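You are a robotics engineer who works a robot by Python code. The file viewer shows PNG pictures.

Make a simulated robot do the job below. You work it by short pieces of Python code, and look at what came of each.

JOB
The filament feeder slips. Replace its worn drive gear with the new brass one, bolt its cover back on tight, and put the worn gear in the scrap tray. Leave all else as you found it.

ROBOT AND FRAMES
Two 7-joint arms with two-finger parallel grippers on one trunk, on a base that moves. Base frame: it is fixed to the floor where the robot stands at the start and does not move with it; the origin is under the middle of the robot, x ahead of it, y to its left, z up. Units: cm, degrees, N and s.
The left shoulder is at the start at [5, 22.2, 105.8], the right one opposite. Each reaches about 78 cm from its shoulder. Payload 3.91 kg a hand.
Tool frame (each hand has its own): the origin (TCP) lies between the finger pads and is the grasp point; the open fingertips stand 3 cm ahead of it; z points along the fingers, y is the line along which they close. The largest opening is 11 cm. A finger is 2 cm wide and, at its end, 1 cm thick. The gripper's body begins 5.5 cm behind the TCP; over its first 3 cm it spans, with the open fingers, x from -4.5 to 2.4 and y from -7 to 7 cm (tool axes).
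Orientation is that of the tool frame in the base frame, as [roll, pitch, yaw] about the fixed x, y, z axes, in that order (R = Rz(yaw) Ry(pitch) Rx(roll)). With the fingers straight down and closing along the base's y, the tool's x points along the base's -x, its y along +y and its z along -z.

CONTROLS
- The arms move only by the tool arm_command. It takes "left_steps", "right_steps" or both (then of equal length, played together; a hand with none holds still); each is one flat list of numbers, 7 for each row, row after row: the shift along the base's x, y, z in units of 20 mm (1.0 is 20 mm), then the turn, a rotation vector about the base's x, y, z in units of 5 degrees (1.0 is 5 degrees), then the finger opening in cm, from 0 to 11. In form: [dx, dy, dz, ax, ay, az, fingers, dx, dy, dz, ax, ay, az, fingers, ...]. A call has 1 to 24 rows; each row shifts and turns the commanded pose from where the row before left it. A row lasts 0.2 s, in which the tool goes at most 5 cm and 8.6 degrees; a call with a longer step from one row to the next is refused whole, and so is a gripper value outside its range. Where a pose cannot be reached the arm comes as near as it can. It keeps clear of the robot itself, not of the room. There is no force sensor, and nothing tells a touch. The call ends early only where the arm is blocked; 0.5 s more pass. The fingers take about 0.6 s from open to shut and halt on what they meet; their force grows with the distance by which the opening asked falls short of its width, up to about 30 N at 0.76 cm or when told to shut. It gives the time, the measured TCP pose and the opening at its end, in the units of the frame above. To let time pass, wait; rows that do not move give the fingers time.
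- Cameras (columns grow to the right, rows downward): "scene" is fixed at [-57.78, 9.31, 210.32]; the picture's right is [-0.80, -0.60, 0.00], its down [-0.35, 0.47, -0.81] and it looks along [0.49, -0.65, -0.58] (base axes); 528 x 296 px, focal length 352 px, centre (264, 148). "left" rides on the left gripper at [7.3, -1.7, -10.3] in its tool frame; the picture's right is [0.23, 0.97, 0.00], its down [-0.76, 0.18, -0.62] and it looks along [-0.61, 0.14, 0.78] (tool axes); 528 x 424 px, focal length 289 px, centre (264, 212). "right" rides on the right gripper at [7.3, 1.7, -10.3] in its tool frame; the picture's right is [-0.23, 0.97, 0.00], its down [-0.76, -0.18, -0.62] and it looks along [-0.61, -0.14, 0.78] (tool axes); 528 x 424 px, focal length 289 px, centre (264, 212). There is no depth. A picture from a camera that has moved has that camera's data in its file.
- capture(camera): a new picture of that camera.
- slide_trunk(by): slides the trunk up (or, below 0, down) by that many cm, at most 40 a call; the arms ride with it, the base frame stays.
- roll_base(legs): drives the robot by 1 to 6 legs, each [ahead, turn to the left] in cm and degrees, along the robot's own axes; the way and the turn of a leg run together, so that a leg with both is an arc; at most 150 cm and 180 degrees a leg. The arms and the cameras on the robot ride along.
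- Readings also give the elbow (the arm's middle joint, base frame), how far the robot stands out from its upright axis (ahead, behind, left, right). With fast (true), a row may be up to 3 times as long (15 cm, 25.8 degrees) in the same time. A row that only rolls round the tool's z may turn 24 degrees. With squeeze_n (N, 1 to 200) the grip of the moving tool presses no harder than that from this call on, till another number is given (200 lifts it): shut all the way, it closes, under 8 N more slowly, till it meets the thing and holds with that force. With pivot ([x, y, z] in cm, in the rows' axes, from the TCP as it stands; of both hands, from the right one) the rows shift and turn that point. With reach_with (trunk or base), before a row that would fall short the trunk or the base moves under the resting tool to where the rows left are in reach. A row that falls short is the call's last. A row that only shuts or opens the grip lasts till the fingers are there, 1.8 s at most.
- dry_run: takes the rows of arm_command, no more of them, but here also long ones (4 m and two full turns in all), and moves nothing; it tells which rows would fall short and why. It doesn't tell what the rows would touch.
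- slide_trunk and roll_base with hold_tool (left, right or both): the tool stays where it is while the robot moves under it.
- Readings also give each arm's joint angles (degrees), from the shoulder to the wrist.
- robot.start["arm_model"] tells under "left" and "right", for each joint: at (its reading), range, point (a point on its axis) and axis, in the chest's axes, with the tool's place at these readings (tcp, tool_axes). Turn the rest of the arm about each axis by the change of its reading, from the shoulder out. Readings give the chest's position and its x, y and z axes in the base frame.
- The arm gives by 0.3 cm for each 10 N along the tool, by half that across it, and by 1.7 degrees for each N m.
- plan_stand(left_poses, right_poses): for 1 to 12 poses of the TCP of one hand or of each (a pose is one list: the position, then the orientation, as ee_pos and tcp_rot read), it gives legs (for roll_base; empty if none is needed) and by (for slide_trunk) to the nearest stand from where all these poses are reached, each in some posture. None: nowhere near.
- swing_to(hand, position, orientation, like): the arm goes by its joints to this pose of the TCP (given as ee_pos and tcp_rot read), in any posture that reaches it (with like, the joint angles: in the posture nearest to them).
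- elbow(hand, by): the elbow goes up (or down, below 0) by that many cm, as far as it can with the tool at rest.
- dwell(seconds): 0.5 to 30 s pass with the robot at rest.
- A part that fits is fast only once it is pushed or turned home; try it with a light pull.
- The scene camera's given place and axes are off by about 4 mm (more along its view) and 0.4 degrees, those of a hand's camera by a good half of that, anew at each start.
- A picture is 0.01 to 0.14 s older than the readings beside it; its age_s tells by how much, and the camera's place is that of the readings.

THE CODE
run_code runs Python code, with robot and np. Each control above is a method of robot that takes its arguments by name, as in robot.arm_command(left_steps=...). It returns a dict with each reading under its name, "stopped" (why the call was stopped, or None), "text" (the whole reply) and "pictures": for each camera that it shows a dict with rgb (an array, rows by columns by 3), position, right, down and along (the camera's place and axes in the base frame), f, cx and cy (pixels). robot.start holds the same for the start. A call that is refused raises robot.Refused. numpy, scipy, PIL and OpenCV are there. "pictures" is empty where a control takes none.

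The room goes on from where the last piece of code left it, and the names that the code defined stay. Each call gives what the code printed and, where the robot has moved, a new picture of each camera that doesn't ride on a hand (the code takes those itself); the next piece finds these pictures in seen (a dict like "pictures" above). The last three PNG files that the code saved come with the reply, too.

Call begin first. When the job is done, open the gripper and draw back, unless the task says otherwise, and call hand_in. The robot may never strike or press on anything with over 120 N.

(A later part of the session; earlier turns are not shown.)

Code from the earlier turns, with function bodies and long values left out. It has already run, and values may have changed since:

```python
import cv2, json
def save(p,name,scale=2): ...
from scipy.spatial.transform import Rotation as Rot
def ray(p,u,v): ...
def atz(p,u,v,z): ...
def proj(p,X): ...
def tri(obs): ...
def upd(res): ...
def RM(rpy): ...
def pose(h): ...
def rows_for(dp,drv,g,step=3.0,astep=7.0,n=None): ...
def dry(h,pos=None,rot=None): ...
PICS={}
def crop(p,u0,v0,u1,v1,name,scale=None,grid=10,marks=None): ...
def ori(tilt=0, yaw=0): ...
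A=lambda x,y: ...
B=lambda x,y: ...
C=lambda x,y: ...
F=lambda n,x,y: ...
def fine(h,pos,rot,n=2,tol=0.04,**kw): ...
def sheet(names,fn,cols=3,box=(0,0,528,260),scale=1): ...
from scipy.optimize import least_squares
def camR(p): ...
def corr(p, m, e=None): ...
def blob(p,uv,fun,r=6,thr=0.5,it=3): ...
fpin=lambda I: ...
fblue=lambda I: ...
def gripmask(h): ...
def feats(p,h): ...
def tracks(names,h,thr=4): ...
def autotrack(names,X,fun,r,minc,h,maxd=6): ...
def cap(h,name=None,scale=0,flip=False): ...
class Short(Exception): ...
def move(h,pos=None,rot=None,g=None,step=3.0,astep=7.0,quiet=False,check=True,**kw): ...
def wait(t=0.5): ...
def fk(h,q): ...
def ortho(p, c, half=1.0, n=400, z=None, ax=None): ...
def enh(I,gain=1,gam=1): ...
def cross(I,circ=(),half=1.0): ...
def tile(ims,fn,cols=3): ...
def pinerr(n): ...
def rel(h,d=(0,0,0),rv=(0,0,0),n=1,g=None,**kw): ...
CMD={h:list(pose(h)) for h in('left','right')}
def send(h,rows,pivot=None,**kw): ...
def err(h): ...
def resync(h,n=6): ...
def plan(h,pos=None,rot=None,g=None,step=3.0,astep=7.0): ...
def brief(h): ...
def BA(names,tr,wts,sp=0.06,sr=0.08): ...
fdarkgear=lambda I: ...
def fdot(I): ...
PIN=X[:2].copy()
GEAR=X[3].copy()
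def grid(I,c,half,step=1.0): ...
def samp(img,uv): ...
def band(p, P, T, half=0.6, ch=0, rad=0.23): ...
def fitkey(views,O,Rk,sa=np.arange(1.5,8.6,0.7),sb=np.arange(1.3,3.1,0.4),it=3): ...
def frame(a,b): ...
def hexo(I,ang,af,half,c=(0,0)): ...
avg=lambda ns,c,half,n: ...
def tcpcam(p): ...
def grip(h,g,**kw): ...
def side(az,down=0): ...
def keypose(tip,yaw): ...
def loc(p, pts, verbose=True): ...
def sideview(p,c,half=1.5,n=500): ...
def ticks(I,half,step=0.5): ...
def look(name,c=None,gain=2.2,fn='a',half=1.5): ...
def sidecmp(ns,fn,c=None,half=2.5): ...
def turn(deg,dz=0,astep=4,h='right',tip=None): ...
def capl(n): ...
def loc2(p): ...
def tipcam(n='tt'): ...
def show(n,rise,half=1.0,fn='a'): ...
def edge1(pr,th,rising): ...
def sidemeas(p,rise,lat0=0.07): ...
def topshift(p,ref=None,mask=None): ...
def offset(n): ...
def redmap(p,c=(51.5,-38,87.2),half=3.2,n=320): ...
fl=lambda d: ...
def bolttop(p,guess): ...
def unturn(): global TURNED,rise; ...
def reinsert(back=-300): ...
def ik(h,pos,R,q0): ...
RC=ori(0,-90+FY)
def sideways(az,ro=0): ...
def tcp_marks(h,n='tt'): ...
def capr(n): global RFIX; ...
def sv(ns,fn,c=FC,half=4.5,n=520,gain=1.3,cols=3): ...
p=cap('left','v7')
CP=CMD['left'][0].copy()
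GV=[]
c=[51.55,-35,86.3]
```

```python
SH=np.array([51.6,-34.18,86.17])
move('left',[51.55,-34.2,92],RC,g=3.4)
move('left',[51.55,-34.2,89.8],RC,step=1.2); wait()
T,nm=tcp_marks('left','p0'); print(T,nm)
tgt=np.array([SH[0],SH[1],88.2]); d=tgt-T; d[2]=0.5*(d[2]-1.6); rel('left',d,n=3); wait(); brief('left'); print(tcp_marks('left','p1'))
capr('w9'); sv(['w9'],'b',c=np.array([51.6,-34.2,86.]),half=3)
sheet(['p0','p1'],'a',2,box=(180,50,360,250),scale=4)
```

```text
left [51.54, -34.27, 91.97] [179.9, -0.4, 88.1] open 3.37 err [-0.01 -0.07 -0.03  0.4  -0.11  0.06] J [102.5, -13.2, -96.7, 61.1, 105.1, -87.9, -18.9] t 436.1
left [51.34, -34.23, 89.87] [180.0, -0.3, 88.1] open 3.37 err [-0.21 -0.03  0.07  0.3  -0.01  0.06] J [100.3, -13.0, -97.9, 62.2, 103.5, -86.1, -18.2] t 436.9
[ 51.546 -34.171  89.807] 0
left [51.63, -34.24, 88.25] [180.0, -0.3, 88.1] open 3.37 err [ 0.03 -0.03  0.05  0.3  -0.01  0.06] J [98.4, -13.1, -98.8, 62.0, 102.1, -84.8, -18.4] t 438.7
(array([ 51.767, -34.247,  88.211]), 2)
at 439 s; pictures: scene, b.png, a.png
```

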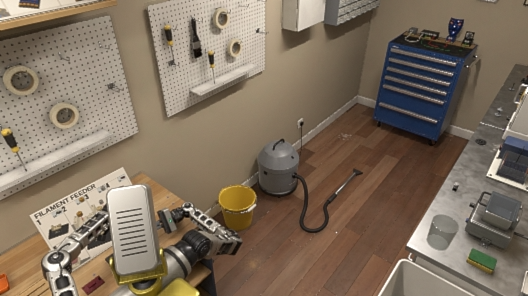

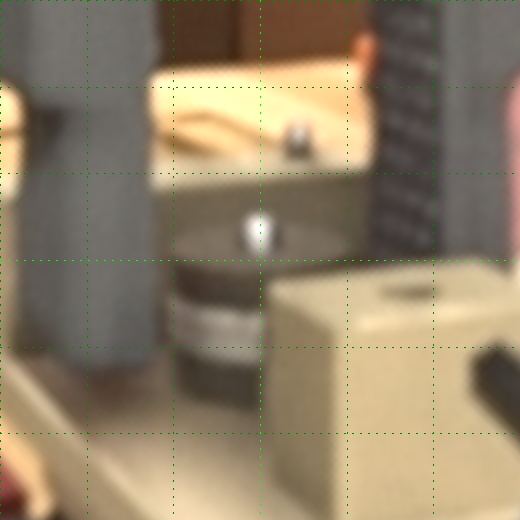

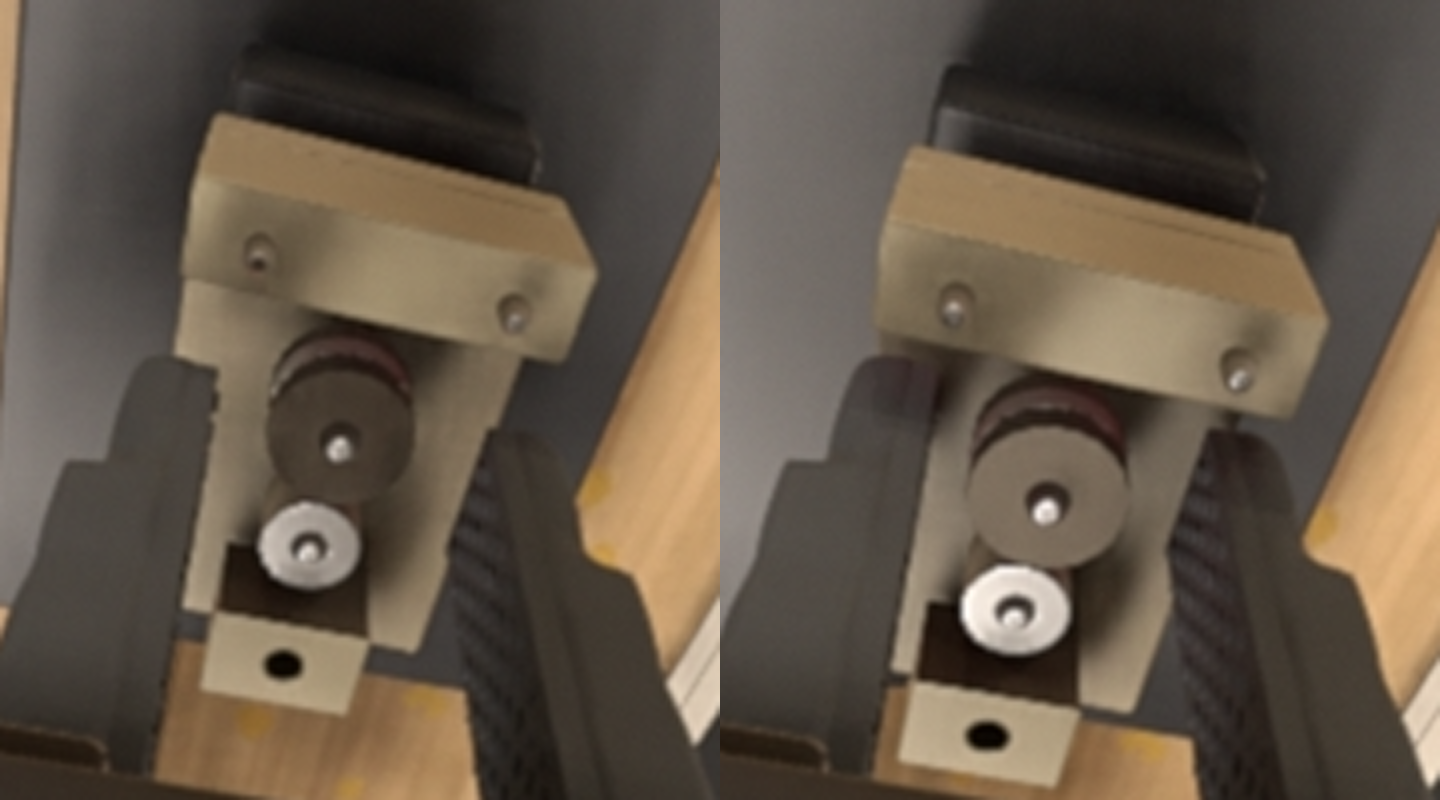

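```python
fhole=lambda I:-I[...,0]
ob=[]
for n in GV+['p0','p1']:
    b=blob(PICS[n],proj(PICS[n],[51.45,-38.04,86.65]),fhole,7); ob.append((PICS[n],b[0],b[1]))
print(tri(ob[:4])); print([atz(*o,86.65) for o in ob])
rel('left',(-0.14,0.04,0)); wait()
grip('left',0,squeeze_n=200); wait(); print(tcp_marks('left','p2'))
GEAR_CMD=CMD['left'][0].copy()
for k in range(3):
    rel('left',(0,0,0.4),n=2); wait(); brief('left'); cap('left','p%d'%(3+k)); capr('wp%d'%k)
sv(['wp0','wp1','wp2'],'b',c=np.array([51.6,-34.2,86.]),half=3)
sheet(['p2','p5'],'a',2,box=(180,50,360,250),scale=4)
```

```text
(array([ 51.455, -37.991,  86.563]), [array([0.1, 0.2]), array([-0.1, -0.3]), array([-0.1,  0.1]), array([-0. , -0.1])])
[array([ 51.442, -37.916,  86.65 ]), array([ 51.458, -37.969,  86.65 ]), array([ 51.424, -37.957,  86.65 ]), array([ 51.476, -37.953,  86.65 ]), array([ 51.4  , -37.798,  86.65 ]), array([ 51.456, -37.911,  86.65 ])]
left [51.56, -34.15, 88.26] [180.0, -0.3, 88.1] open 1.94 err [ 0.1   0.02  0.06  0.3  -0.01  0.06] J [98.4, -13.0, -98.8, 62.5, 102.1, -84.7, -18.0] t 440.5
(array([ 51.62 , -34.255,  88.182]), 1)
left [51.52, -34.2, 88.58] [180.0, -0.3, 88.1] open 1.94 err [ 0.06 -0.03 -0.02  0.3  -0.01  0.06] J [98.8, -12.9, -98.4, 62.4, 102.3, -85.2, -18.1] t 442.2
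left [51.44, -34.22, 89.13] [180.0, -0.3, 88.1] open 1.94 err [-0.02 -0.05  0.13  0.3  -0.01  0.06] J [99.9, -13.0, -99.2, 62.3, 103.7, -84.8, -18.3] t 443.4
left [51.52, -34.28, 89.34] [180.0, -0.3, 88.1] open 1.94 err [ 0.06 -0.11 -0.06  0.3  -0.01  0.06] J [100.2, -13.0, -98.9, 62.3, 103.8, -85.2, -18.3] t 444.5
at 445 s; pictures: scene, b.png, a.png
```

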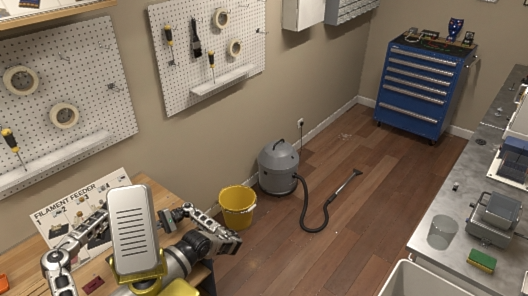

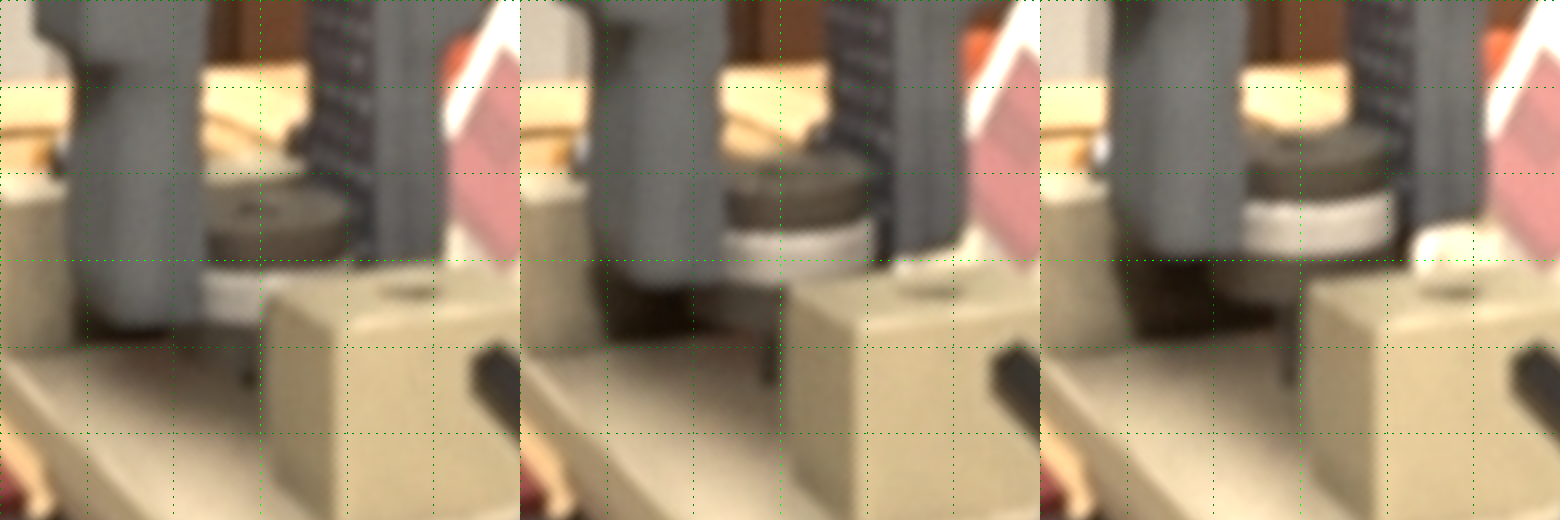

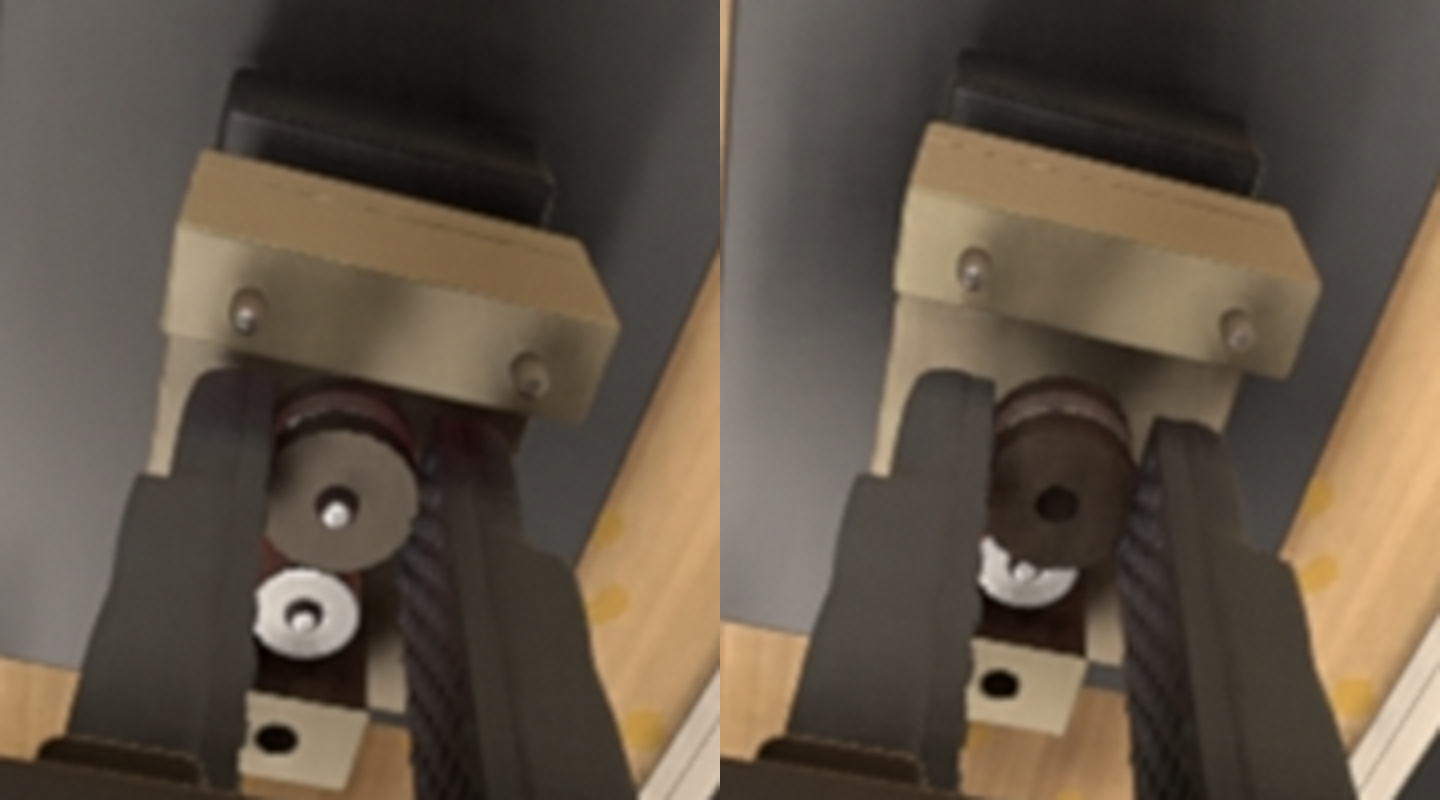

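```python
for k in range(3):
    rel('left',(0,0,0.4),n=2); wait(); brief('left'); cap('left','p%d'%(6+k)); capr('wp%d'%(3+k))
sv(['wp3','wp4','wp5'],'b',c=np.array([51.6,-34.2,86.]),half=3)
rel('left',(0,0,3),n=3); wait(); cap('left','p9'); capr('wp6')
sheet(['p8','p9'],'a',2,box=(180,50,360,250),scale=4)
for X_ in [[50,-11,77.9],[58,-12,77.9],[52,2,78.6]]: print(X_)
```

```text
left [51.49, -34.21, 89.7] [180.0, -0.3, 88.1] open 1.94 err [ 0.03 -0.04 -0.1   0.3  -0.01  0.06] J [100.5, -13.0, -98.5, 62.2, 104.0, -85.5, -18.4] t 445.7
left [51.46, -34.29, 90.34] [180.0, -0.3, 88.1] open 1.94 err [-0.   -0.12  0.14  0.3  -0.01  0.06] J [100.9, -13.0, -98.1, 62.0, 104.2, -86.0, -18.5] t 446.9
left [51.4, -34.24, 90.58] [180.0, -0.3, 88.1] open 1.94 err [-0.06 -0.07 -0.02  0.3  -0.01  0.06] J [101.2, -13.0, -97.8, 61.9, 104.3, -86.4, -18.5] t 448.0
[50, -11, 77.9]
[58, -12, 77.9]
[52, 2, 78.6]
at 450 s; pictures: scene, b.png, a.png
```

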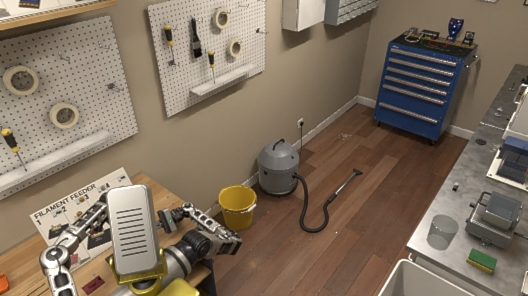

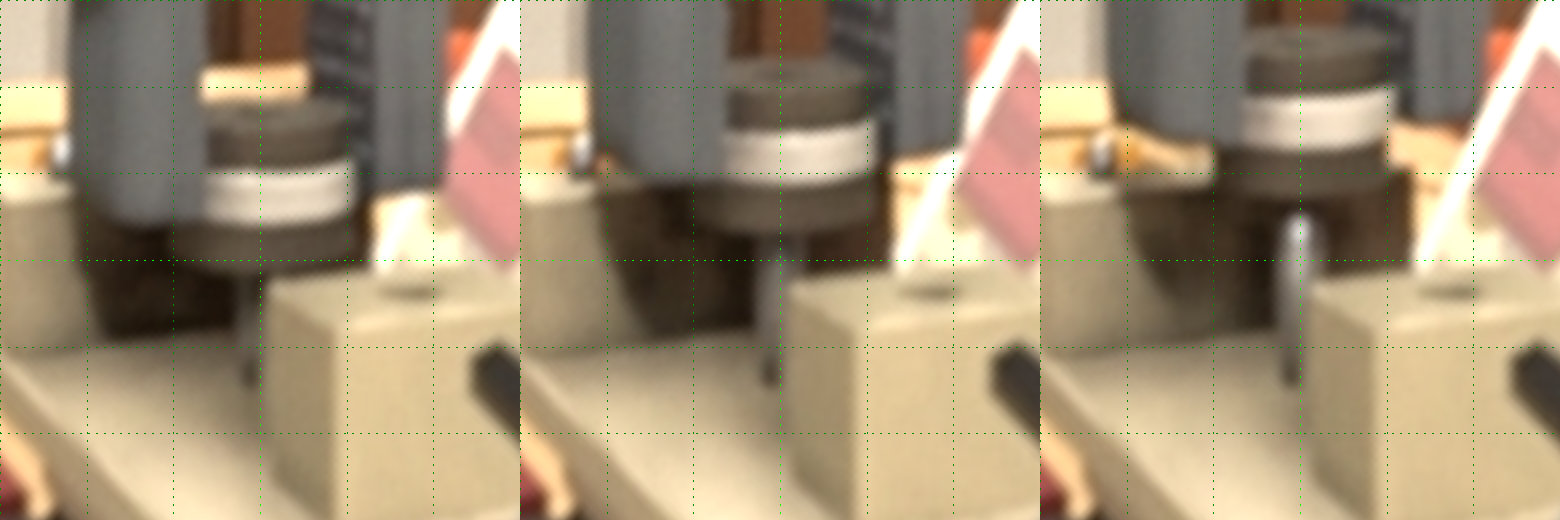

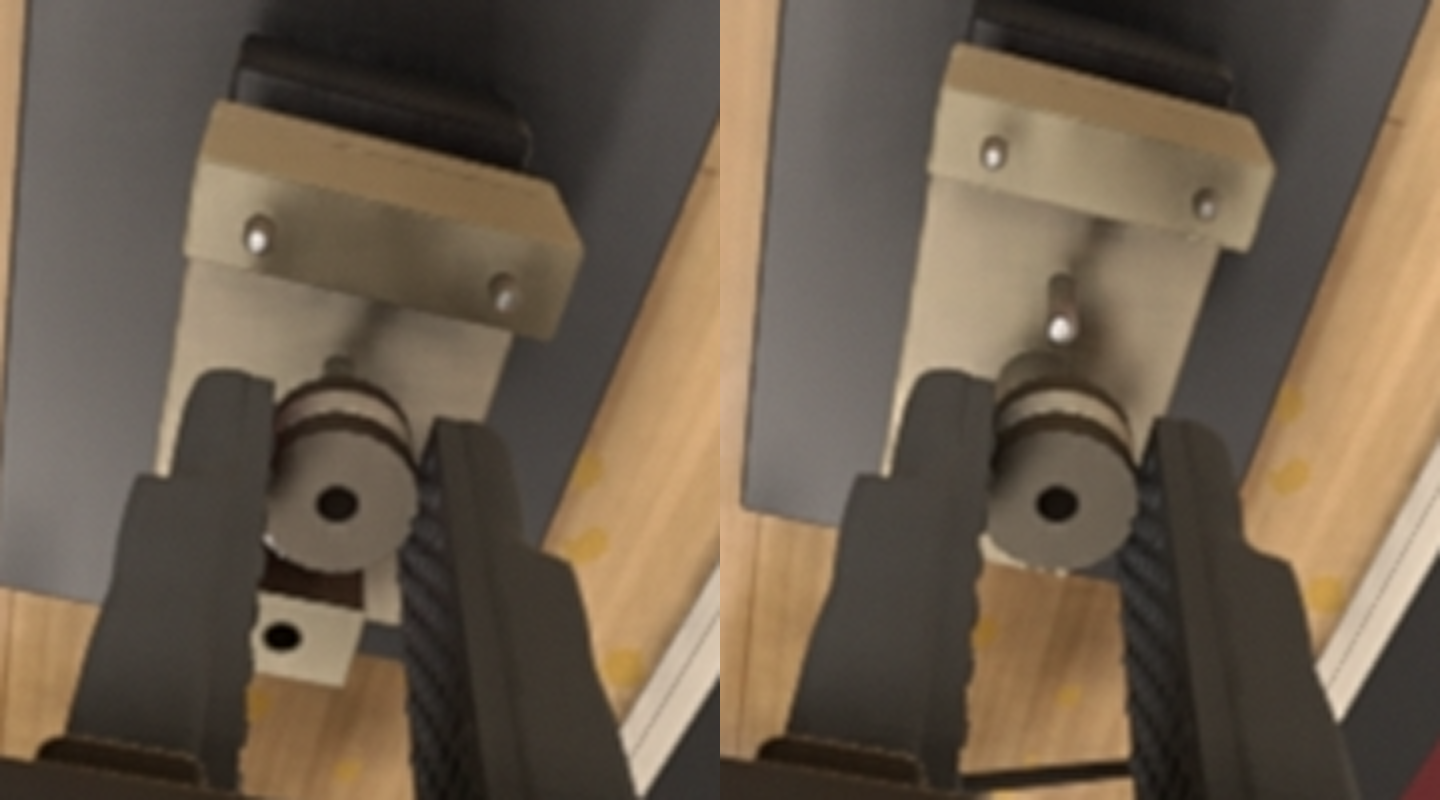

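```python
WORN_HOLE=blob(PICS['p9'],(264.3,176),fhole,7); print(WORN_HOLE)
move('left',[54,-15,94],RC); move('left',[55,-2.7,88],RC)
move('left',[55,-2.7,83],RC,step=1.5)
for k in range(3): rel('left',(0,0,-0.3),n=2); brief('left')
wait(); cap('left','q0'); print(tcpcam(PICS['q0'])[0])
save(PICS['q0'],'a.png',2)
```

```text
(np.float64(264.2372983523739), np.float64(176.0507204776394), np.float64(88.0), np.int64(83))
left [54.17, -15.04, 93.97] [180.0, -0.2, 88.1] open 1.94 err [ 0.17 -0.04 -0.03  0.2  -0.01  0.06] J [105.4, 21.5, -97.3, 89.0, 104.2, -88.9, -25.8] t 451.4
left [55.0, -2.64, 87.92] [180.0, -0.3, 88.0] open 1.94 err [ 0.    0.06 -0.08  0.3  -0.01 -0.04] J [100.1, 41.0, -101.7, 96.5, 96.7, -84.3, -38.0] t 452.9
left [54.96, -2.59, 83.01] [180.0, -0.3, 88.1] open 1.94 err [-0.04  0.11  0.01  0.3  -0.01  0.06] J [96.4, 40.2, -105.2, 96.1, 93.4, -78.7, -37.3] t 454.0
left [55.1, -2.67, 82.6] [180.0, -0.3, 88.1] open 1.94 err [ 0.1   0.03 -0.1   0.3  -0.01  0.06] J [95.9, 40.2, -105.3, 96.2, 93.1, -78.4, -37.1] t 454.7
left [54.97, -2.71, 82.39] [180.0, -0.3, 88.1] open 1.94 err [-0.03 -0.01 -0.01  0.3  -0.01  0.06] J [95.6, 40.1, -105.4, 96.1, 92.8, -78.1, -37.1] t 455.3
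left [54.98, -2.71, 82.39] [180.0, -0.3, 88.1] open 1.94 err [-0.02 -0.01  0.29  0.3  -0.01  0.06] J [95.6, 40.1, -105.3, 96.1, 92.8, -78.1, -37.1] t 455.8
[55.223 -2.729 82.39 ]
at 456 s; pictures: scene, a.png
```

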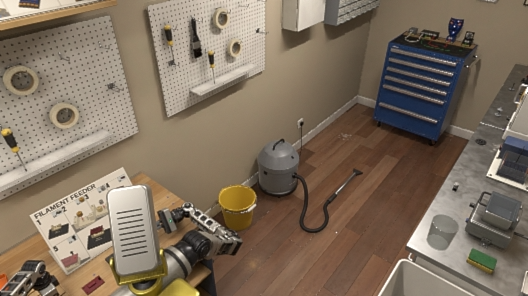

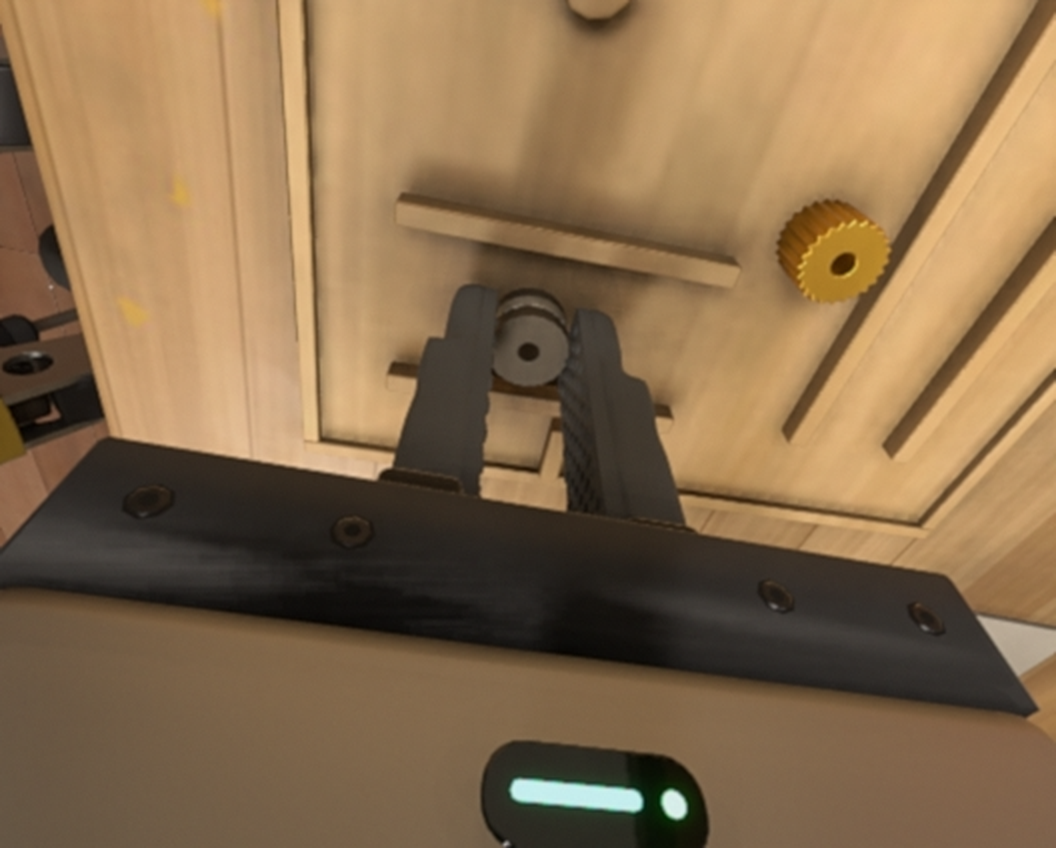

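```python
rel('left',(0,0,0.22)); WORN_CMD=CMD['left'][0].copy()
grip('left',3.4); rel('left',(0,0,4),n=3)
R0=Rot.from_euler('y',0.0,degrees=True)*ori(0,0)
move('left',[GEAR[0],GEAR[1],86],R0); wait(); p=cap('left','q1')
b=blob(p,proj(p,GEAR),fhole,8); print(b,atz(p,b[0],b[1],80.3)-tcpcam(p)[0])
move('left',[GEAR[0],GEAR[1],82.36],R0,step=1); wait(); p=cap('left','q2')
b=blob(p,proj(p,GEAR),fhole,8); d=atz(p,b[0],b[1],80.3)-atz(p,WORN_HOLE[0],WORN_HOLE[1],80.3); print(b,d,tcpcam(p)[0])
sheet(['q1','q2'],'a',2,box=(180,50,360,250),scale=4)
```

```text
left [54.98, -2.71, 82.39] [180.0, -0.3, 88.1] open 3.44 err [-0.02 -0.01  0.07  0.3  -0.01  0.06] J [95.6, 40.1, -105.3, 96.1, 92.8, -78.1, -37.1] t 457.7
left [61.77, 0.9, 86.06] [-179.9, -0.5, -179.8] open 3.44 err [ 0.01  0.02  0.06 -0.1   0.5   0.2 ] J [98.8, 35.5, -105.6, 75.7, 100.0, -82.2, 38.2] t 461.9
(np.float64(265.16298995469765), np.float64(143.19898562142998), np.float64(71.0), np.int64(64)) [-0.107 -0.023 -5.639]
left [61.74, 0.89, 82.38] [180.0, -0.4, 179.8] open 3.44 err [-0.02  0.01  0.02  0.    0.4  -0.2 ] J [95.0, 34.9, -107.1, 75.0, 98.1, -77.8, 38.1] t 463.8
(np.float64(265.5852969348659), np.float64(173.075), np.float64(94.0), np.int64(90)) [-0.185  0.027  0.   ] [61.744  0.867 82.501]
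at 464 s; pictures: scene, a.png
```

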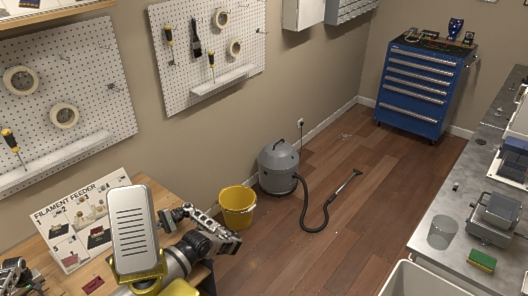

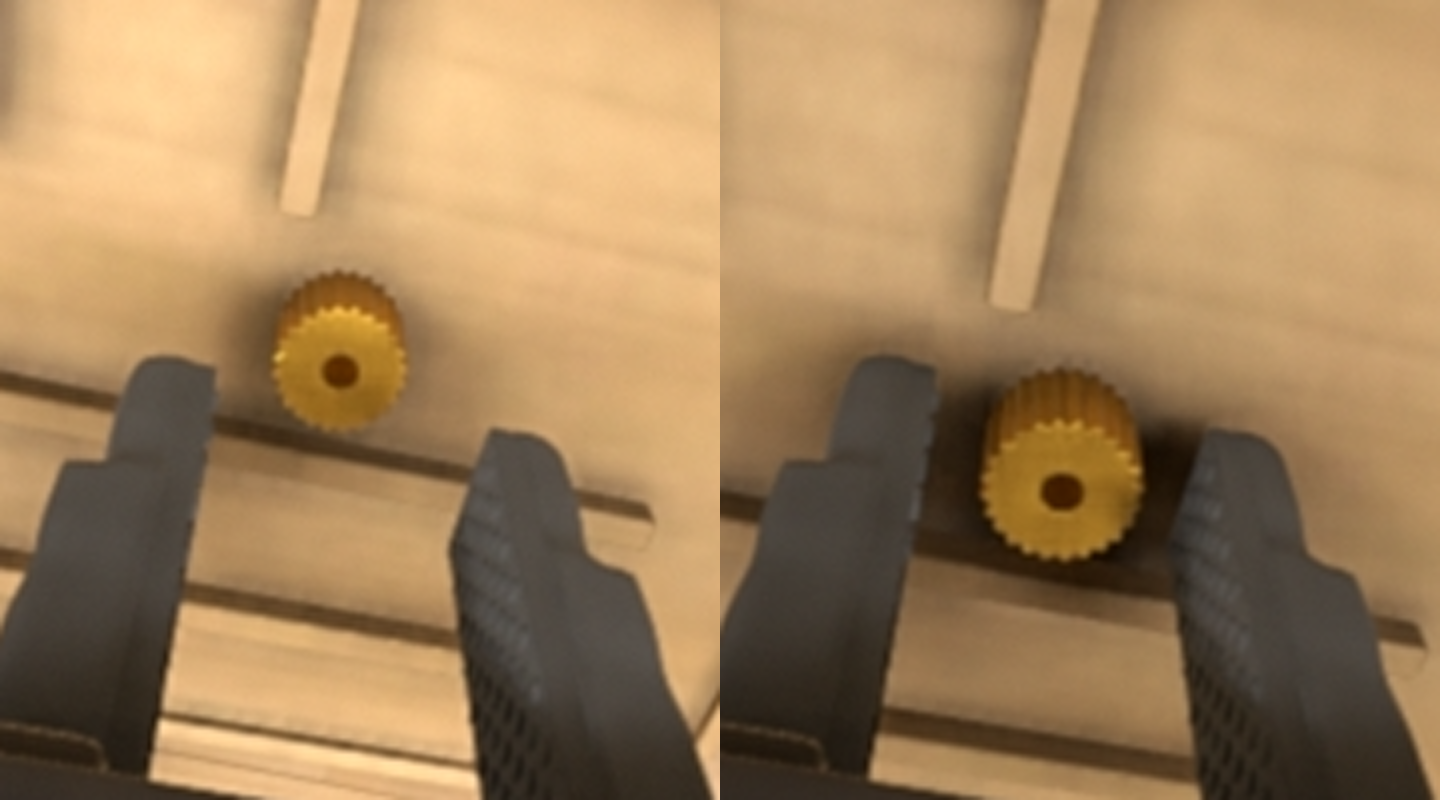

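```python
rel('left',(-0.15,0.02,-0.03)); wait()
grip('left',0); wait(); p=cap('left','q3'); print(blob(p,WORN_HOLE[:2],fhole,8))
rel('left',(0,0,5),n=4); p=cap('left','q4'); print(blob(p,WORN_HOLE[:2],fhole,8))
move('left',[55,-12,94],RC); move('left',GEAR_CMD+[0,0,5.4],RC); wait(); cap('left','q5')
move('left',GEAR_CMD+[0,0,2.6],RC,step=1); wait(); p=cap('left','q6'); capr('wq6'); print(blob(p,WORN_HOLE[:2],fhole,8))
HOLE=np.array([51.455,-37.99,86.563])
def tcp_hole(p):
    b=blob(p,proj(p,HOLE),fhole,7); T,R=tcpcam(p); return T+HOLE-atz(p,b[0],b[1],HOLE[2]),np.round(b[:2],2)
for n in ['p2','p3','p4','p5','p6','p7','p8','q6']: print(n,*tcp_hole(PICS[n]))
sheet(['p8','q6'],'a',2,box=(180,50,360,250),scale=4)
sv(['wp5','wq6'],'b',c=np.array([51.6,-34.2,86.8]),half=2)
```

```text
left [61.7, 0.83, 82.51] [180.0, -0.4, 179.8] open 1.91 err [ 0.09 -0.07  0.18  0.    0.4  -0.2 ] J [95.1, 35.2, -107.0, 75.5, 98.0, -77.8, 38.3] t 466.2
(np.float64(264.76851454561057), np.float64(175.39753711490604), np.float64(64.0), np.int64(87))
(np.float64(264.84107415045287), np.float64(175.51322514121762), np.float64(57.0), np.int64(94))
left [55.34, -11.91, 93.96] [179.9, -0.3, 87.8] open 1.91 err [ 0.34  0.09 -0.04  0.3  -0.11 -0.24] J [104.7, 25.9, -96.8, 89.4, 102.9, -90.2, -29.9] t 471.2
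left [51.49, -34.13, 93.64] [179.9, -0.4, 88.1] open 1.91 err [ 0.03  0.04  0.04  0.4  -0.11  0.06] J [103.0, -13.1, -94.0, 60.5, 104.2, -90.5, -19.1] t 473.3
left [51.55, -34.27, 90.86] [180.0, -0.4, 88.1] open 1.91 err [ 0.09 -0.1   0.06  0.4  -0.01  0.06] J [100.0, -12.8, -95.6, 61.9, 102.1, -88.1, -18.4] t 474.6
(np.float64(264.3797389979044), np.float64(175.2744927605258), np.float64(199.0), np.int64(88))
p2 [ 51.635 -34.243  88.182] [249.01 234.83]
p3 [ 51.641 -34.295  88.556] [249.26 229.82]
p4 [ 51.631 -34.266  89.014] [249.6  224.82]
p5 [ 51.618 -34.18   89.461] [249.93 221.13]
p6 [ 51.624 -34.211  89.78 ] [250.18 217.37]
p7 [ 51.637 -34.305  90.093] [250.29 212.97]
p8 [ 51.618 -34.191  90.606] [250.55 209.3 ]
q6 [ 51.649 -34.007  91.103] [250.11 206.94]
at 475 s; pictures: scene, a.png, b.png
```

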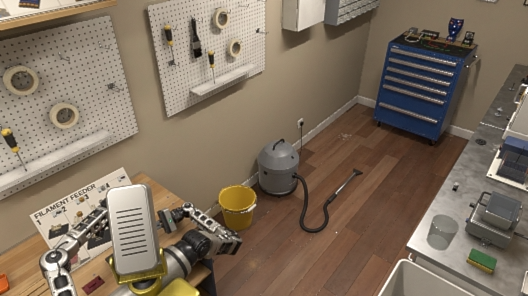

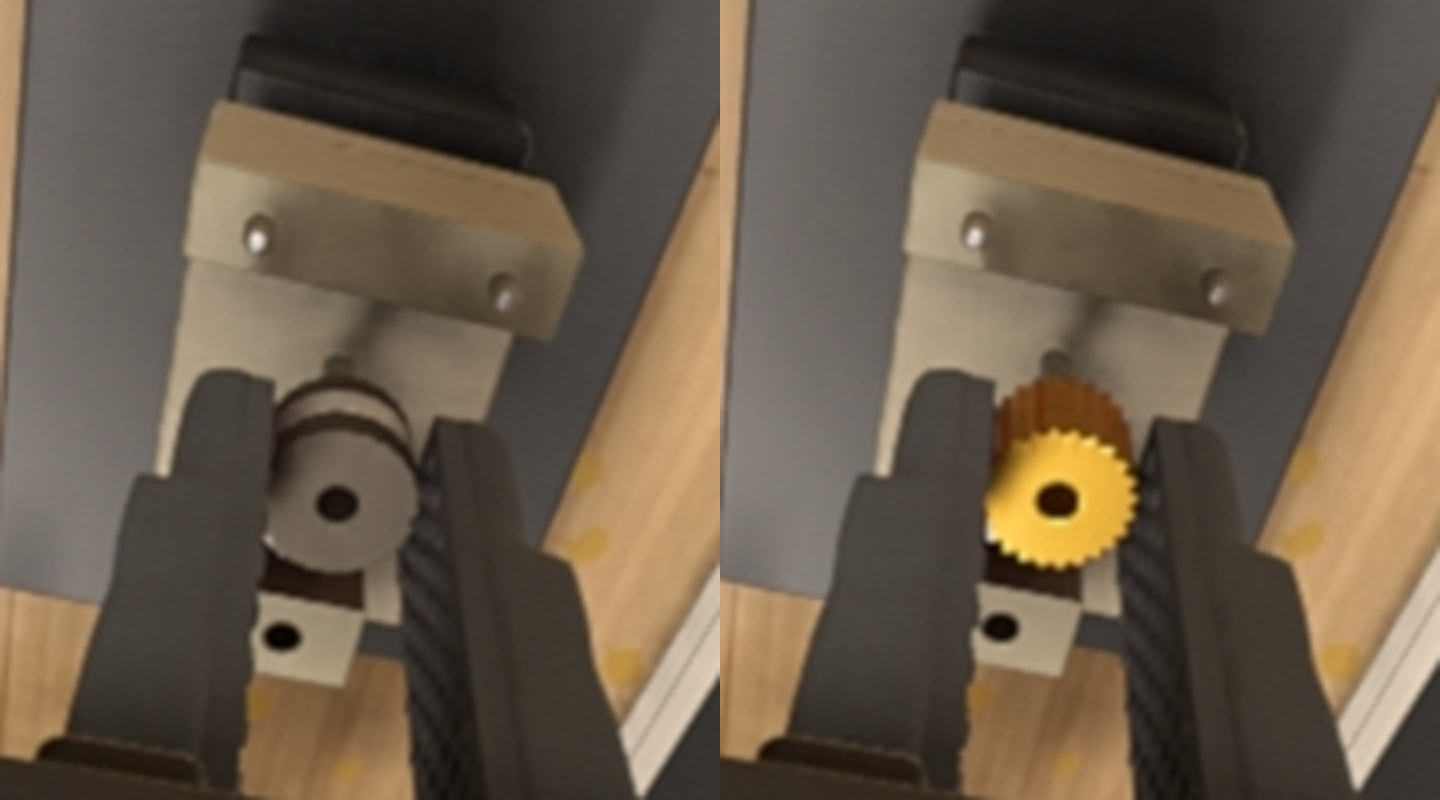

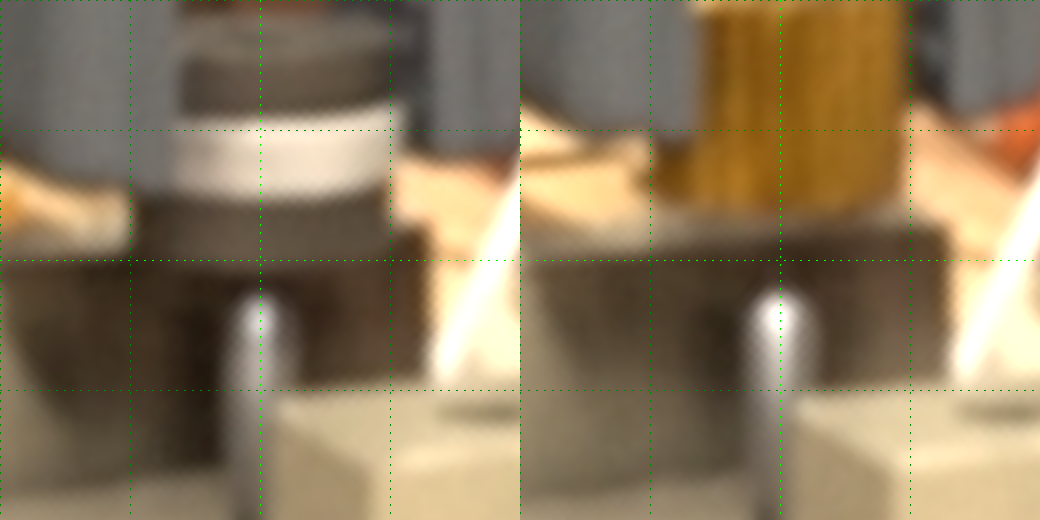

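```python
def match(pa,pb,X_,half=0.55,n=44,pad=14):
    A=ortho(pa,X_,half,n).mean(2); k=n/2/half; B=ortho(pb,X_,half+pad/k,n+2*pad).mean(2)
    S=cv2.matchTemplate(B,A,cv2.TM_CCOEFF_NORMED); i,j=np.unravel_index(S.argmax(),S.shape)
    if not(0<i<2*pad and 0<j<2*pad): return None
    di=0.5*(S[i-1,j]-S[i+1,j])/(S[i-1,j]-2*S[i,j]+S[i+1,j]); dj=0.5*(S[i,j-1]-S[i,j+1])/(S[i,j-1]-2*S[i,j]+S[i,j+1])
    return proj(pb,np.array(X_)+[-(i+di-pad)/k,-(j+dj-pad)/k,0]),S.max()
def register(pa,pb,pts,minq=0.85,verbose=False):
    # camera pose of pb, in the frame in which pa's pose is taken as true (rotation near the reading)
    q=dict(pb)
    for it in range(2):
        ob=[(np.array(X_),)+m_ for X_ in pts for m_ in [match(pa,q,X_)] if m_ and m_[1]>minq]
        mk=lambda x:corr(pb,x)
        f=lambda x:np.r_[np.concatenate([(proj(mk(x),X_)-uv)/0.15 for X_,uv,_ in ob]),x[3:]/0.05,x[:3]/0.12]
        s_=least_squares(f,np.zeros(6),loss='soft_l1',f_scale=2); q=mk(s_.x)
    if verbose: print('  n',len(ob),'q',[round(float(o[2]),2) for o in ob],'res',np.abs(s_.fun[:-6]).max().round(1))
    return q
OPEN_PTS=[HOLE,[49.1,-31.0,86.57],[54.2,-31.15,86.57],[54.15,-32.45,86.57],[49.1,-32.25,86.57],[49.1,-30.95,83.9],[54.2,-31.1,83.9],[52.6,-38.85,86.57],PIN[0]-[0,0,.3],PIN[1]-[0,0,.3]]
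PA=dict(PICS['p7']); PA['position']=PA['position']+(tcp_hole(PA)[0]-tcpcam(PA)[0])+[0,0.05,0.08]
for n in ['p3','p4','p5','p6','p7','p8','q6']:
    print(n,tcpcam(register(PA,PICS[n],OPEN_PTS,verbose=True))[0])
```

```text
n 9 q [0.98, 0.99, 0.97, 0.88, 0.99, 0.99, 0.99, 0.96, 0.92] res 12.0
p3 [ 51.641 -34.242  88.643]
  n 9 q [0.98, 0.97, 0.97, 0.93, 0.99, 0.88, 0.99, 0.98, 0.86] res 5.0
p4 [ 51.655 -34.259  89.045]
  n 9 q [0.95, 0.96, 0.97, 0.95, 0.99, 0.88, 0.99, 0.99, 0.91] res 3.3
p5 [ 51.65  -34.264  89.371]
  n 10 q [0.96, 0.96, 0.97, 0.96, 0.99, 0.9, 0.99, 0.99, 0.94, 0.87] res 4.8
p6 [ 51.652 -34.268  89.722]
  n 10 q [1.0, 1.0, 1.0, 1.0, 1.0, 1.0, 1.0, 1.0, 1.0, 1.0] res 0.4
p7 [ 51.636 -34.255  90.174]
  n 9 q [0.97, 0.99, 0.99, 0.97, 1.0, 0.99, 1.0, 0.99, 0.99] res 2.6
p8 [ 51.641 -34.243  90.548]
  n 9 q [0.95, 0.99, 0.98, 0.91, 1.0, 0.99, 0.99, 0.98, 0.97] res 4.9
q6 [ 51.666 -34.171  90.892]
at 475 s; pictures: none, as the robot has not moved
```

```python
GT_=np.array([51.645,-34.295])
def where(n='tt'):
    p=register(PA,cap('left',n),OPEN_PTS); PICS[n]=p; return tcpcam(p)[0]
rel('left',(-0.02,-0.12,-0.3),n=2); wait(); T=where(); print(T)
for k in range(3):
    d=GT_-T[:2]
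    if np.linalg.norm(d)<0.05: break
    rel('left',(d[0],d[1],0)); wait(); T=where(); print(T)
for k in range(3):
    rel('left',(0,0,-0.3),n=2); wait(); T=where('q%d'%(7+k)); print(T,err('left').round(2),blob(PICS['q%d'%(7+k)],WORN_HOLE[:2],fhole,8)[:2]); capr('wq%d'%(7+k))
sv(['wq7','wq8','wq9'],'b',c=np.array([51.6,-34.2,86.8]),half=2)
sheet(['q7','q9'],'a',2,box=(180,50,360,250),scale=4)
```

```text
[ 51.597 -34.242  90.638]
[ 51.652 -34.327  90.619]
[ 51.666 -34.326  90.254] [ 0.06  0.05  0.07  0.4  -0.11  0.06] (np.float64(264.39498446715595), np.float64(175.26690603754895))
[ 51.671 -34.331  90.   ] [ 0.11  0.07 -0.03  0.4  -0.11  0.06] (np.float64(264.4011862259588), np.float64(175.27064378670966))
[ 51.653 -34.313  89.647] [ 0.06  0.19  0.09  0.4  -0.11 -0.04] (np.float64(264.39531440924907), np.float64(175.26193721214403))
at 481 s; pictures: scene, b.png, a.png
```

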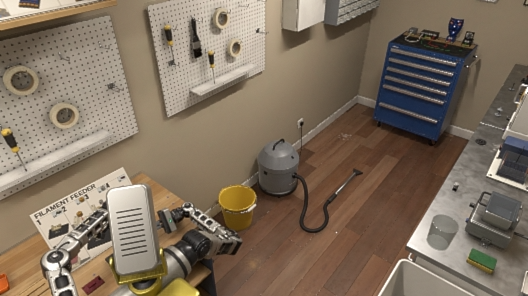

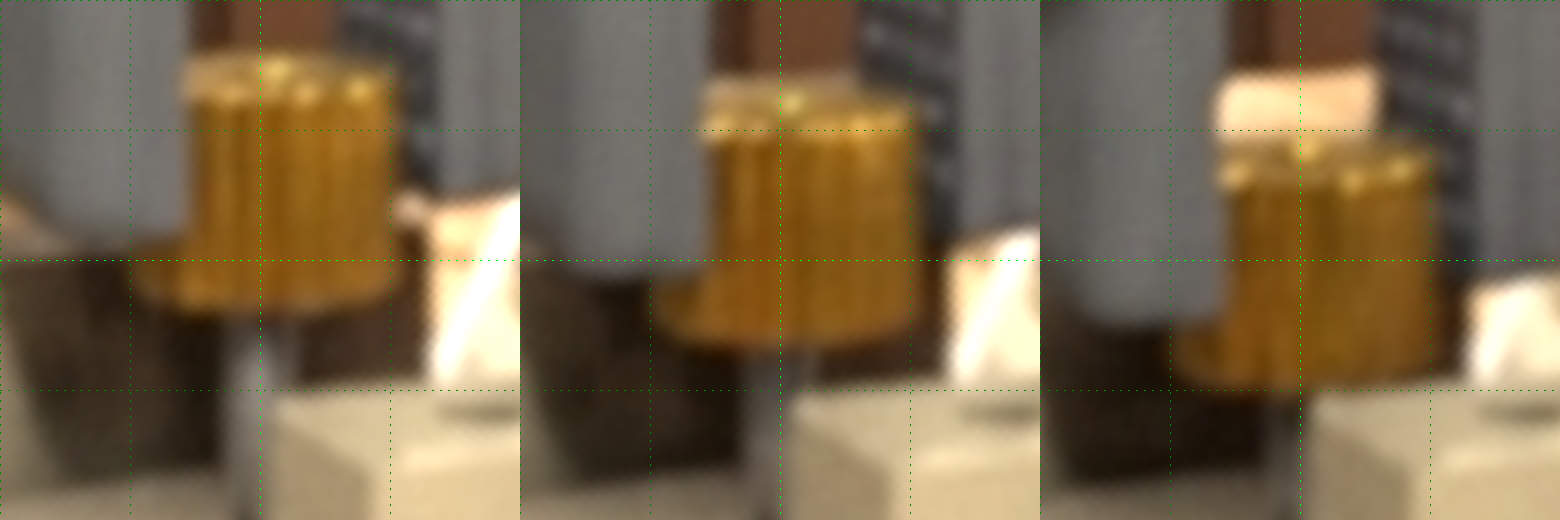

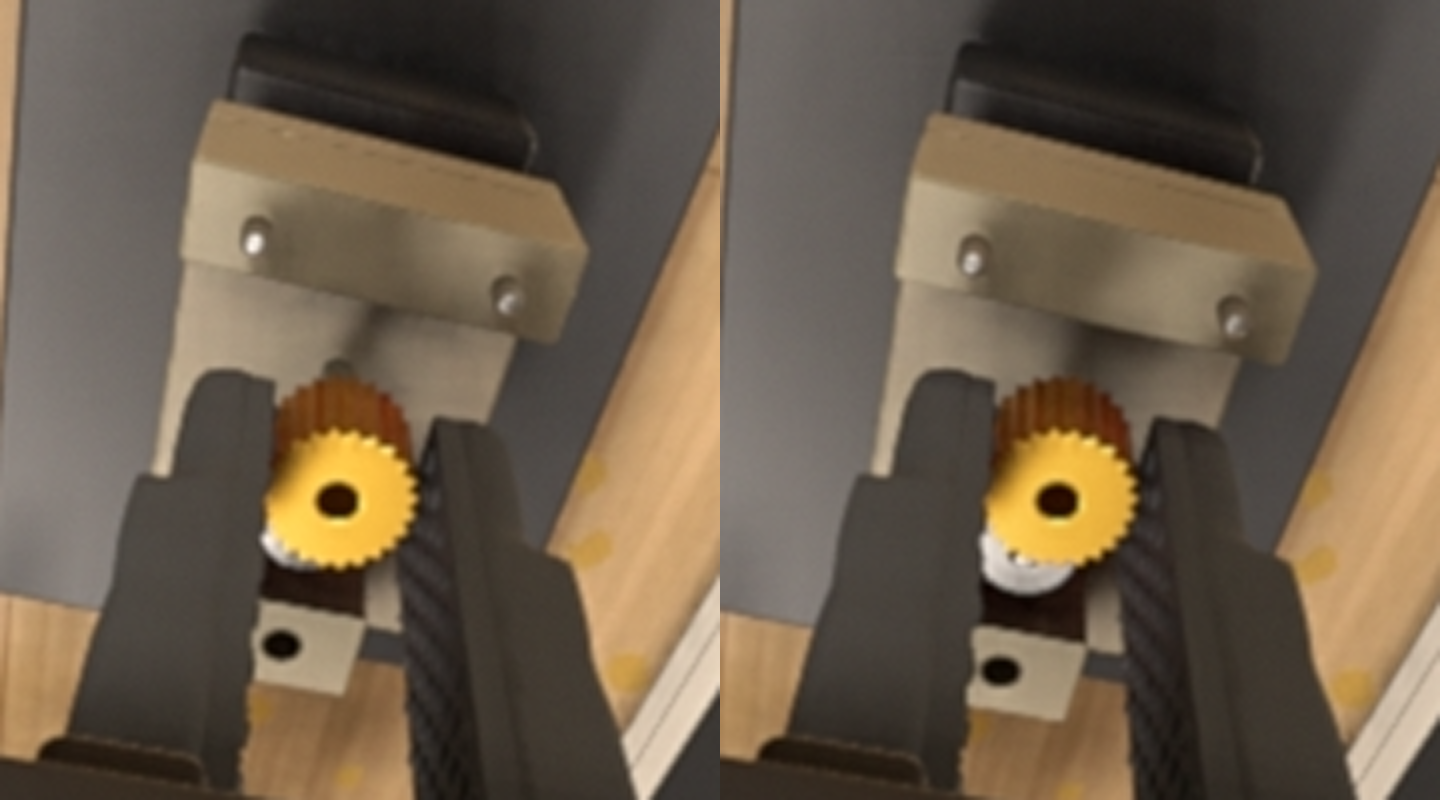

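```python
for k,dz in enumerate([-0.5,-0.5,-0.35,-0.2,-0.2]):
    rel('left',(0,0,dz),n=2); wait(); p=cap('left','r%d'%(10+k)); print(tcp_hole(p),err('left').round(2),blob(p,WORN_HOLE[:2],fhole,8)[:2]); capr('wr%d'%k)
sv(['wr2','wr3','wr4'],'b',c=np.array([51.6,-34.2,85.8]),half=2)
sheet(['p2','r14'],'a',2,box=(180,50,360,250),scale=4)
```

```text
(array([ 51.628, -34.189,  89.287]), array([249.76, 222.88])) [-0.08  0.05  0.06  0.4  -0.11 -0.04] (np.float64(264.3986189645387), np.float64(175.0785424505497))
(array([ 51.639, -34.241,  88.729]), array([249.59, 228.4 ])) [-0.09  0.08  0.09  0.4  -0.11 -0.04] (np.float64(264.5530423639964), np.float64(176.39092532908788))
(array([ 51.653, -34.304,  88.293]), array([249.08, 232.77])) [-0.06  0.    0.01  0.3  -0.11 -0.04] (np.float64(264.8666635044114), np.float64(174.14519495304052))
(array([ 51.68 , -34.248,  88.25 ]), array([248.48, 233.8 ])) [ 0.06  0.07  0.16  0.4  -0.11 -0.14] (np.float64(264.8085542929293), np.float64(174.10459505772005))
(array([ 51.677, -34.248,  88.251]), array([248.53, 233.78])) [ 0.06  0.07  0.36  0.2  -0.11 -0.04] (np.float64(264.79627945055944), np.float64(174.08200673155642))
at 486 s; pictures: scene, b.png, a.png
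```

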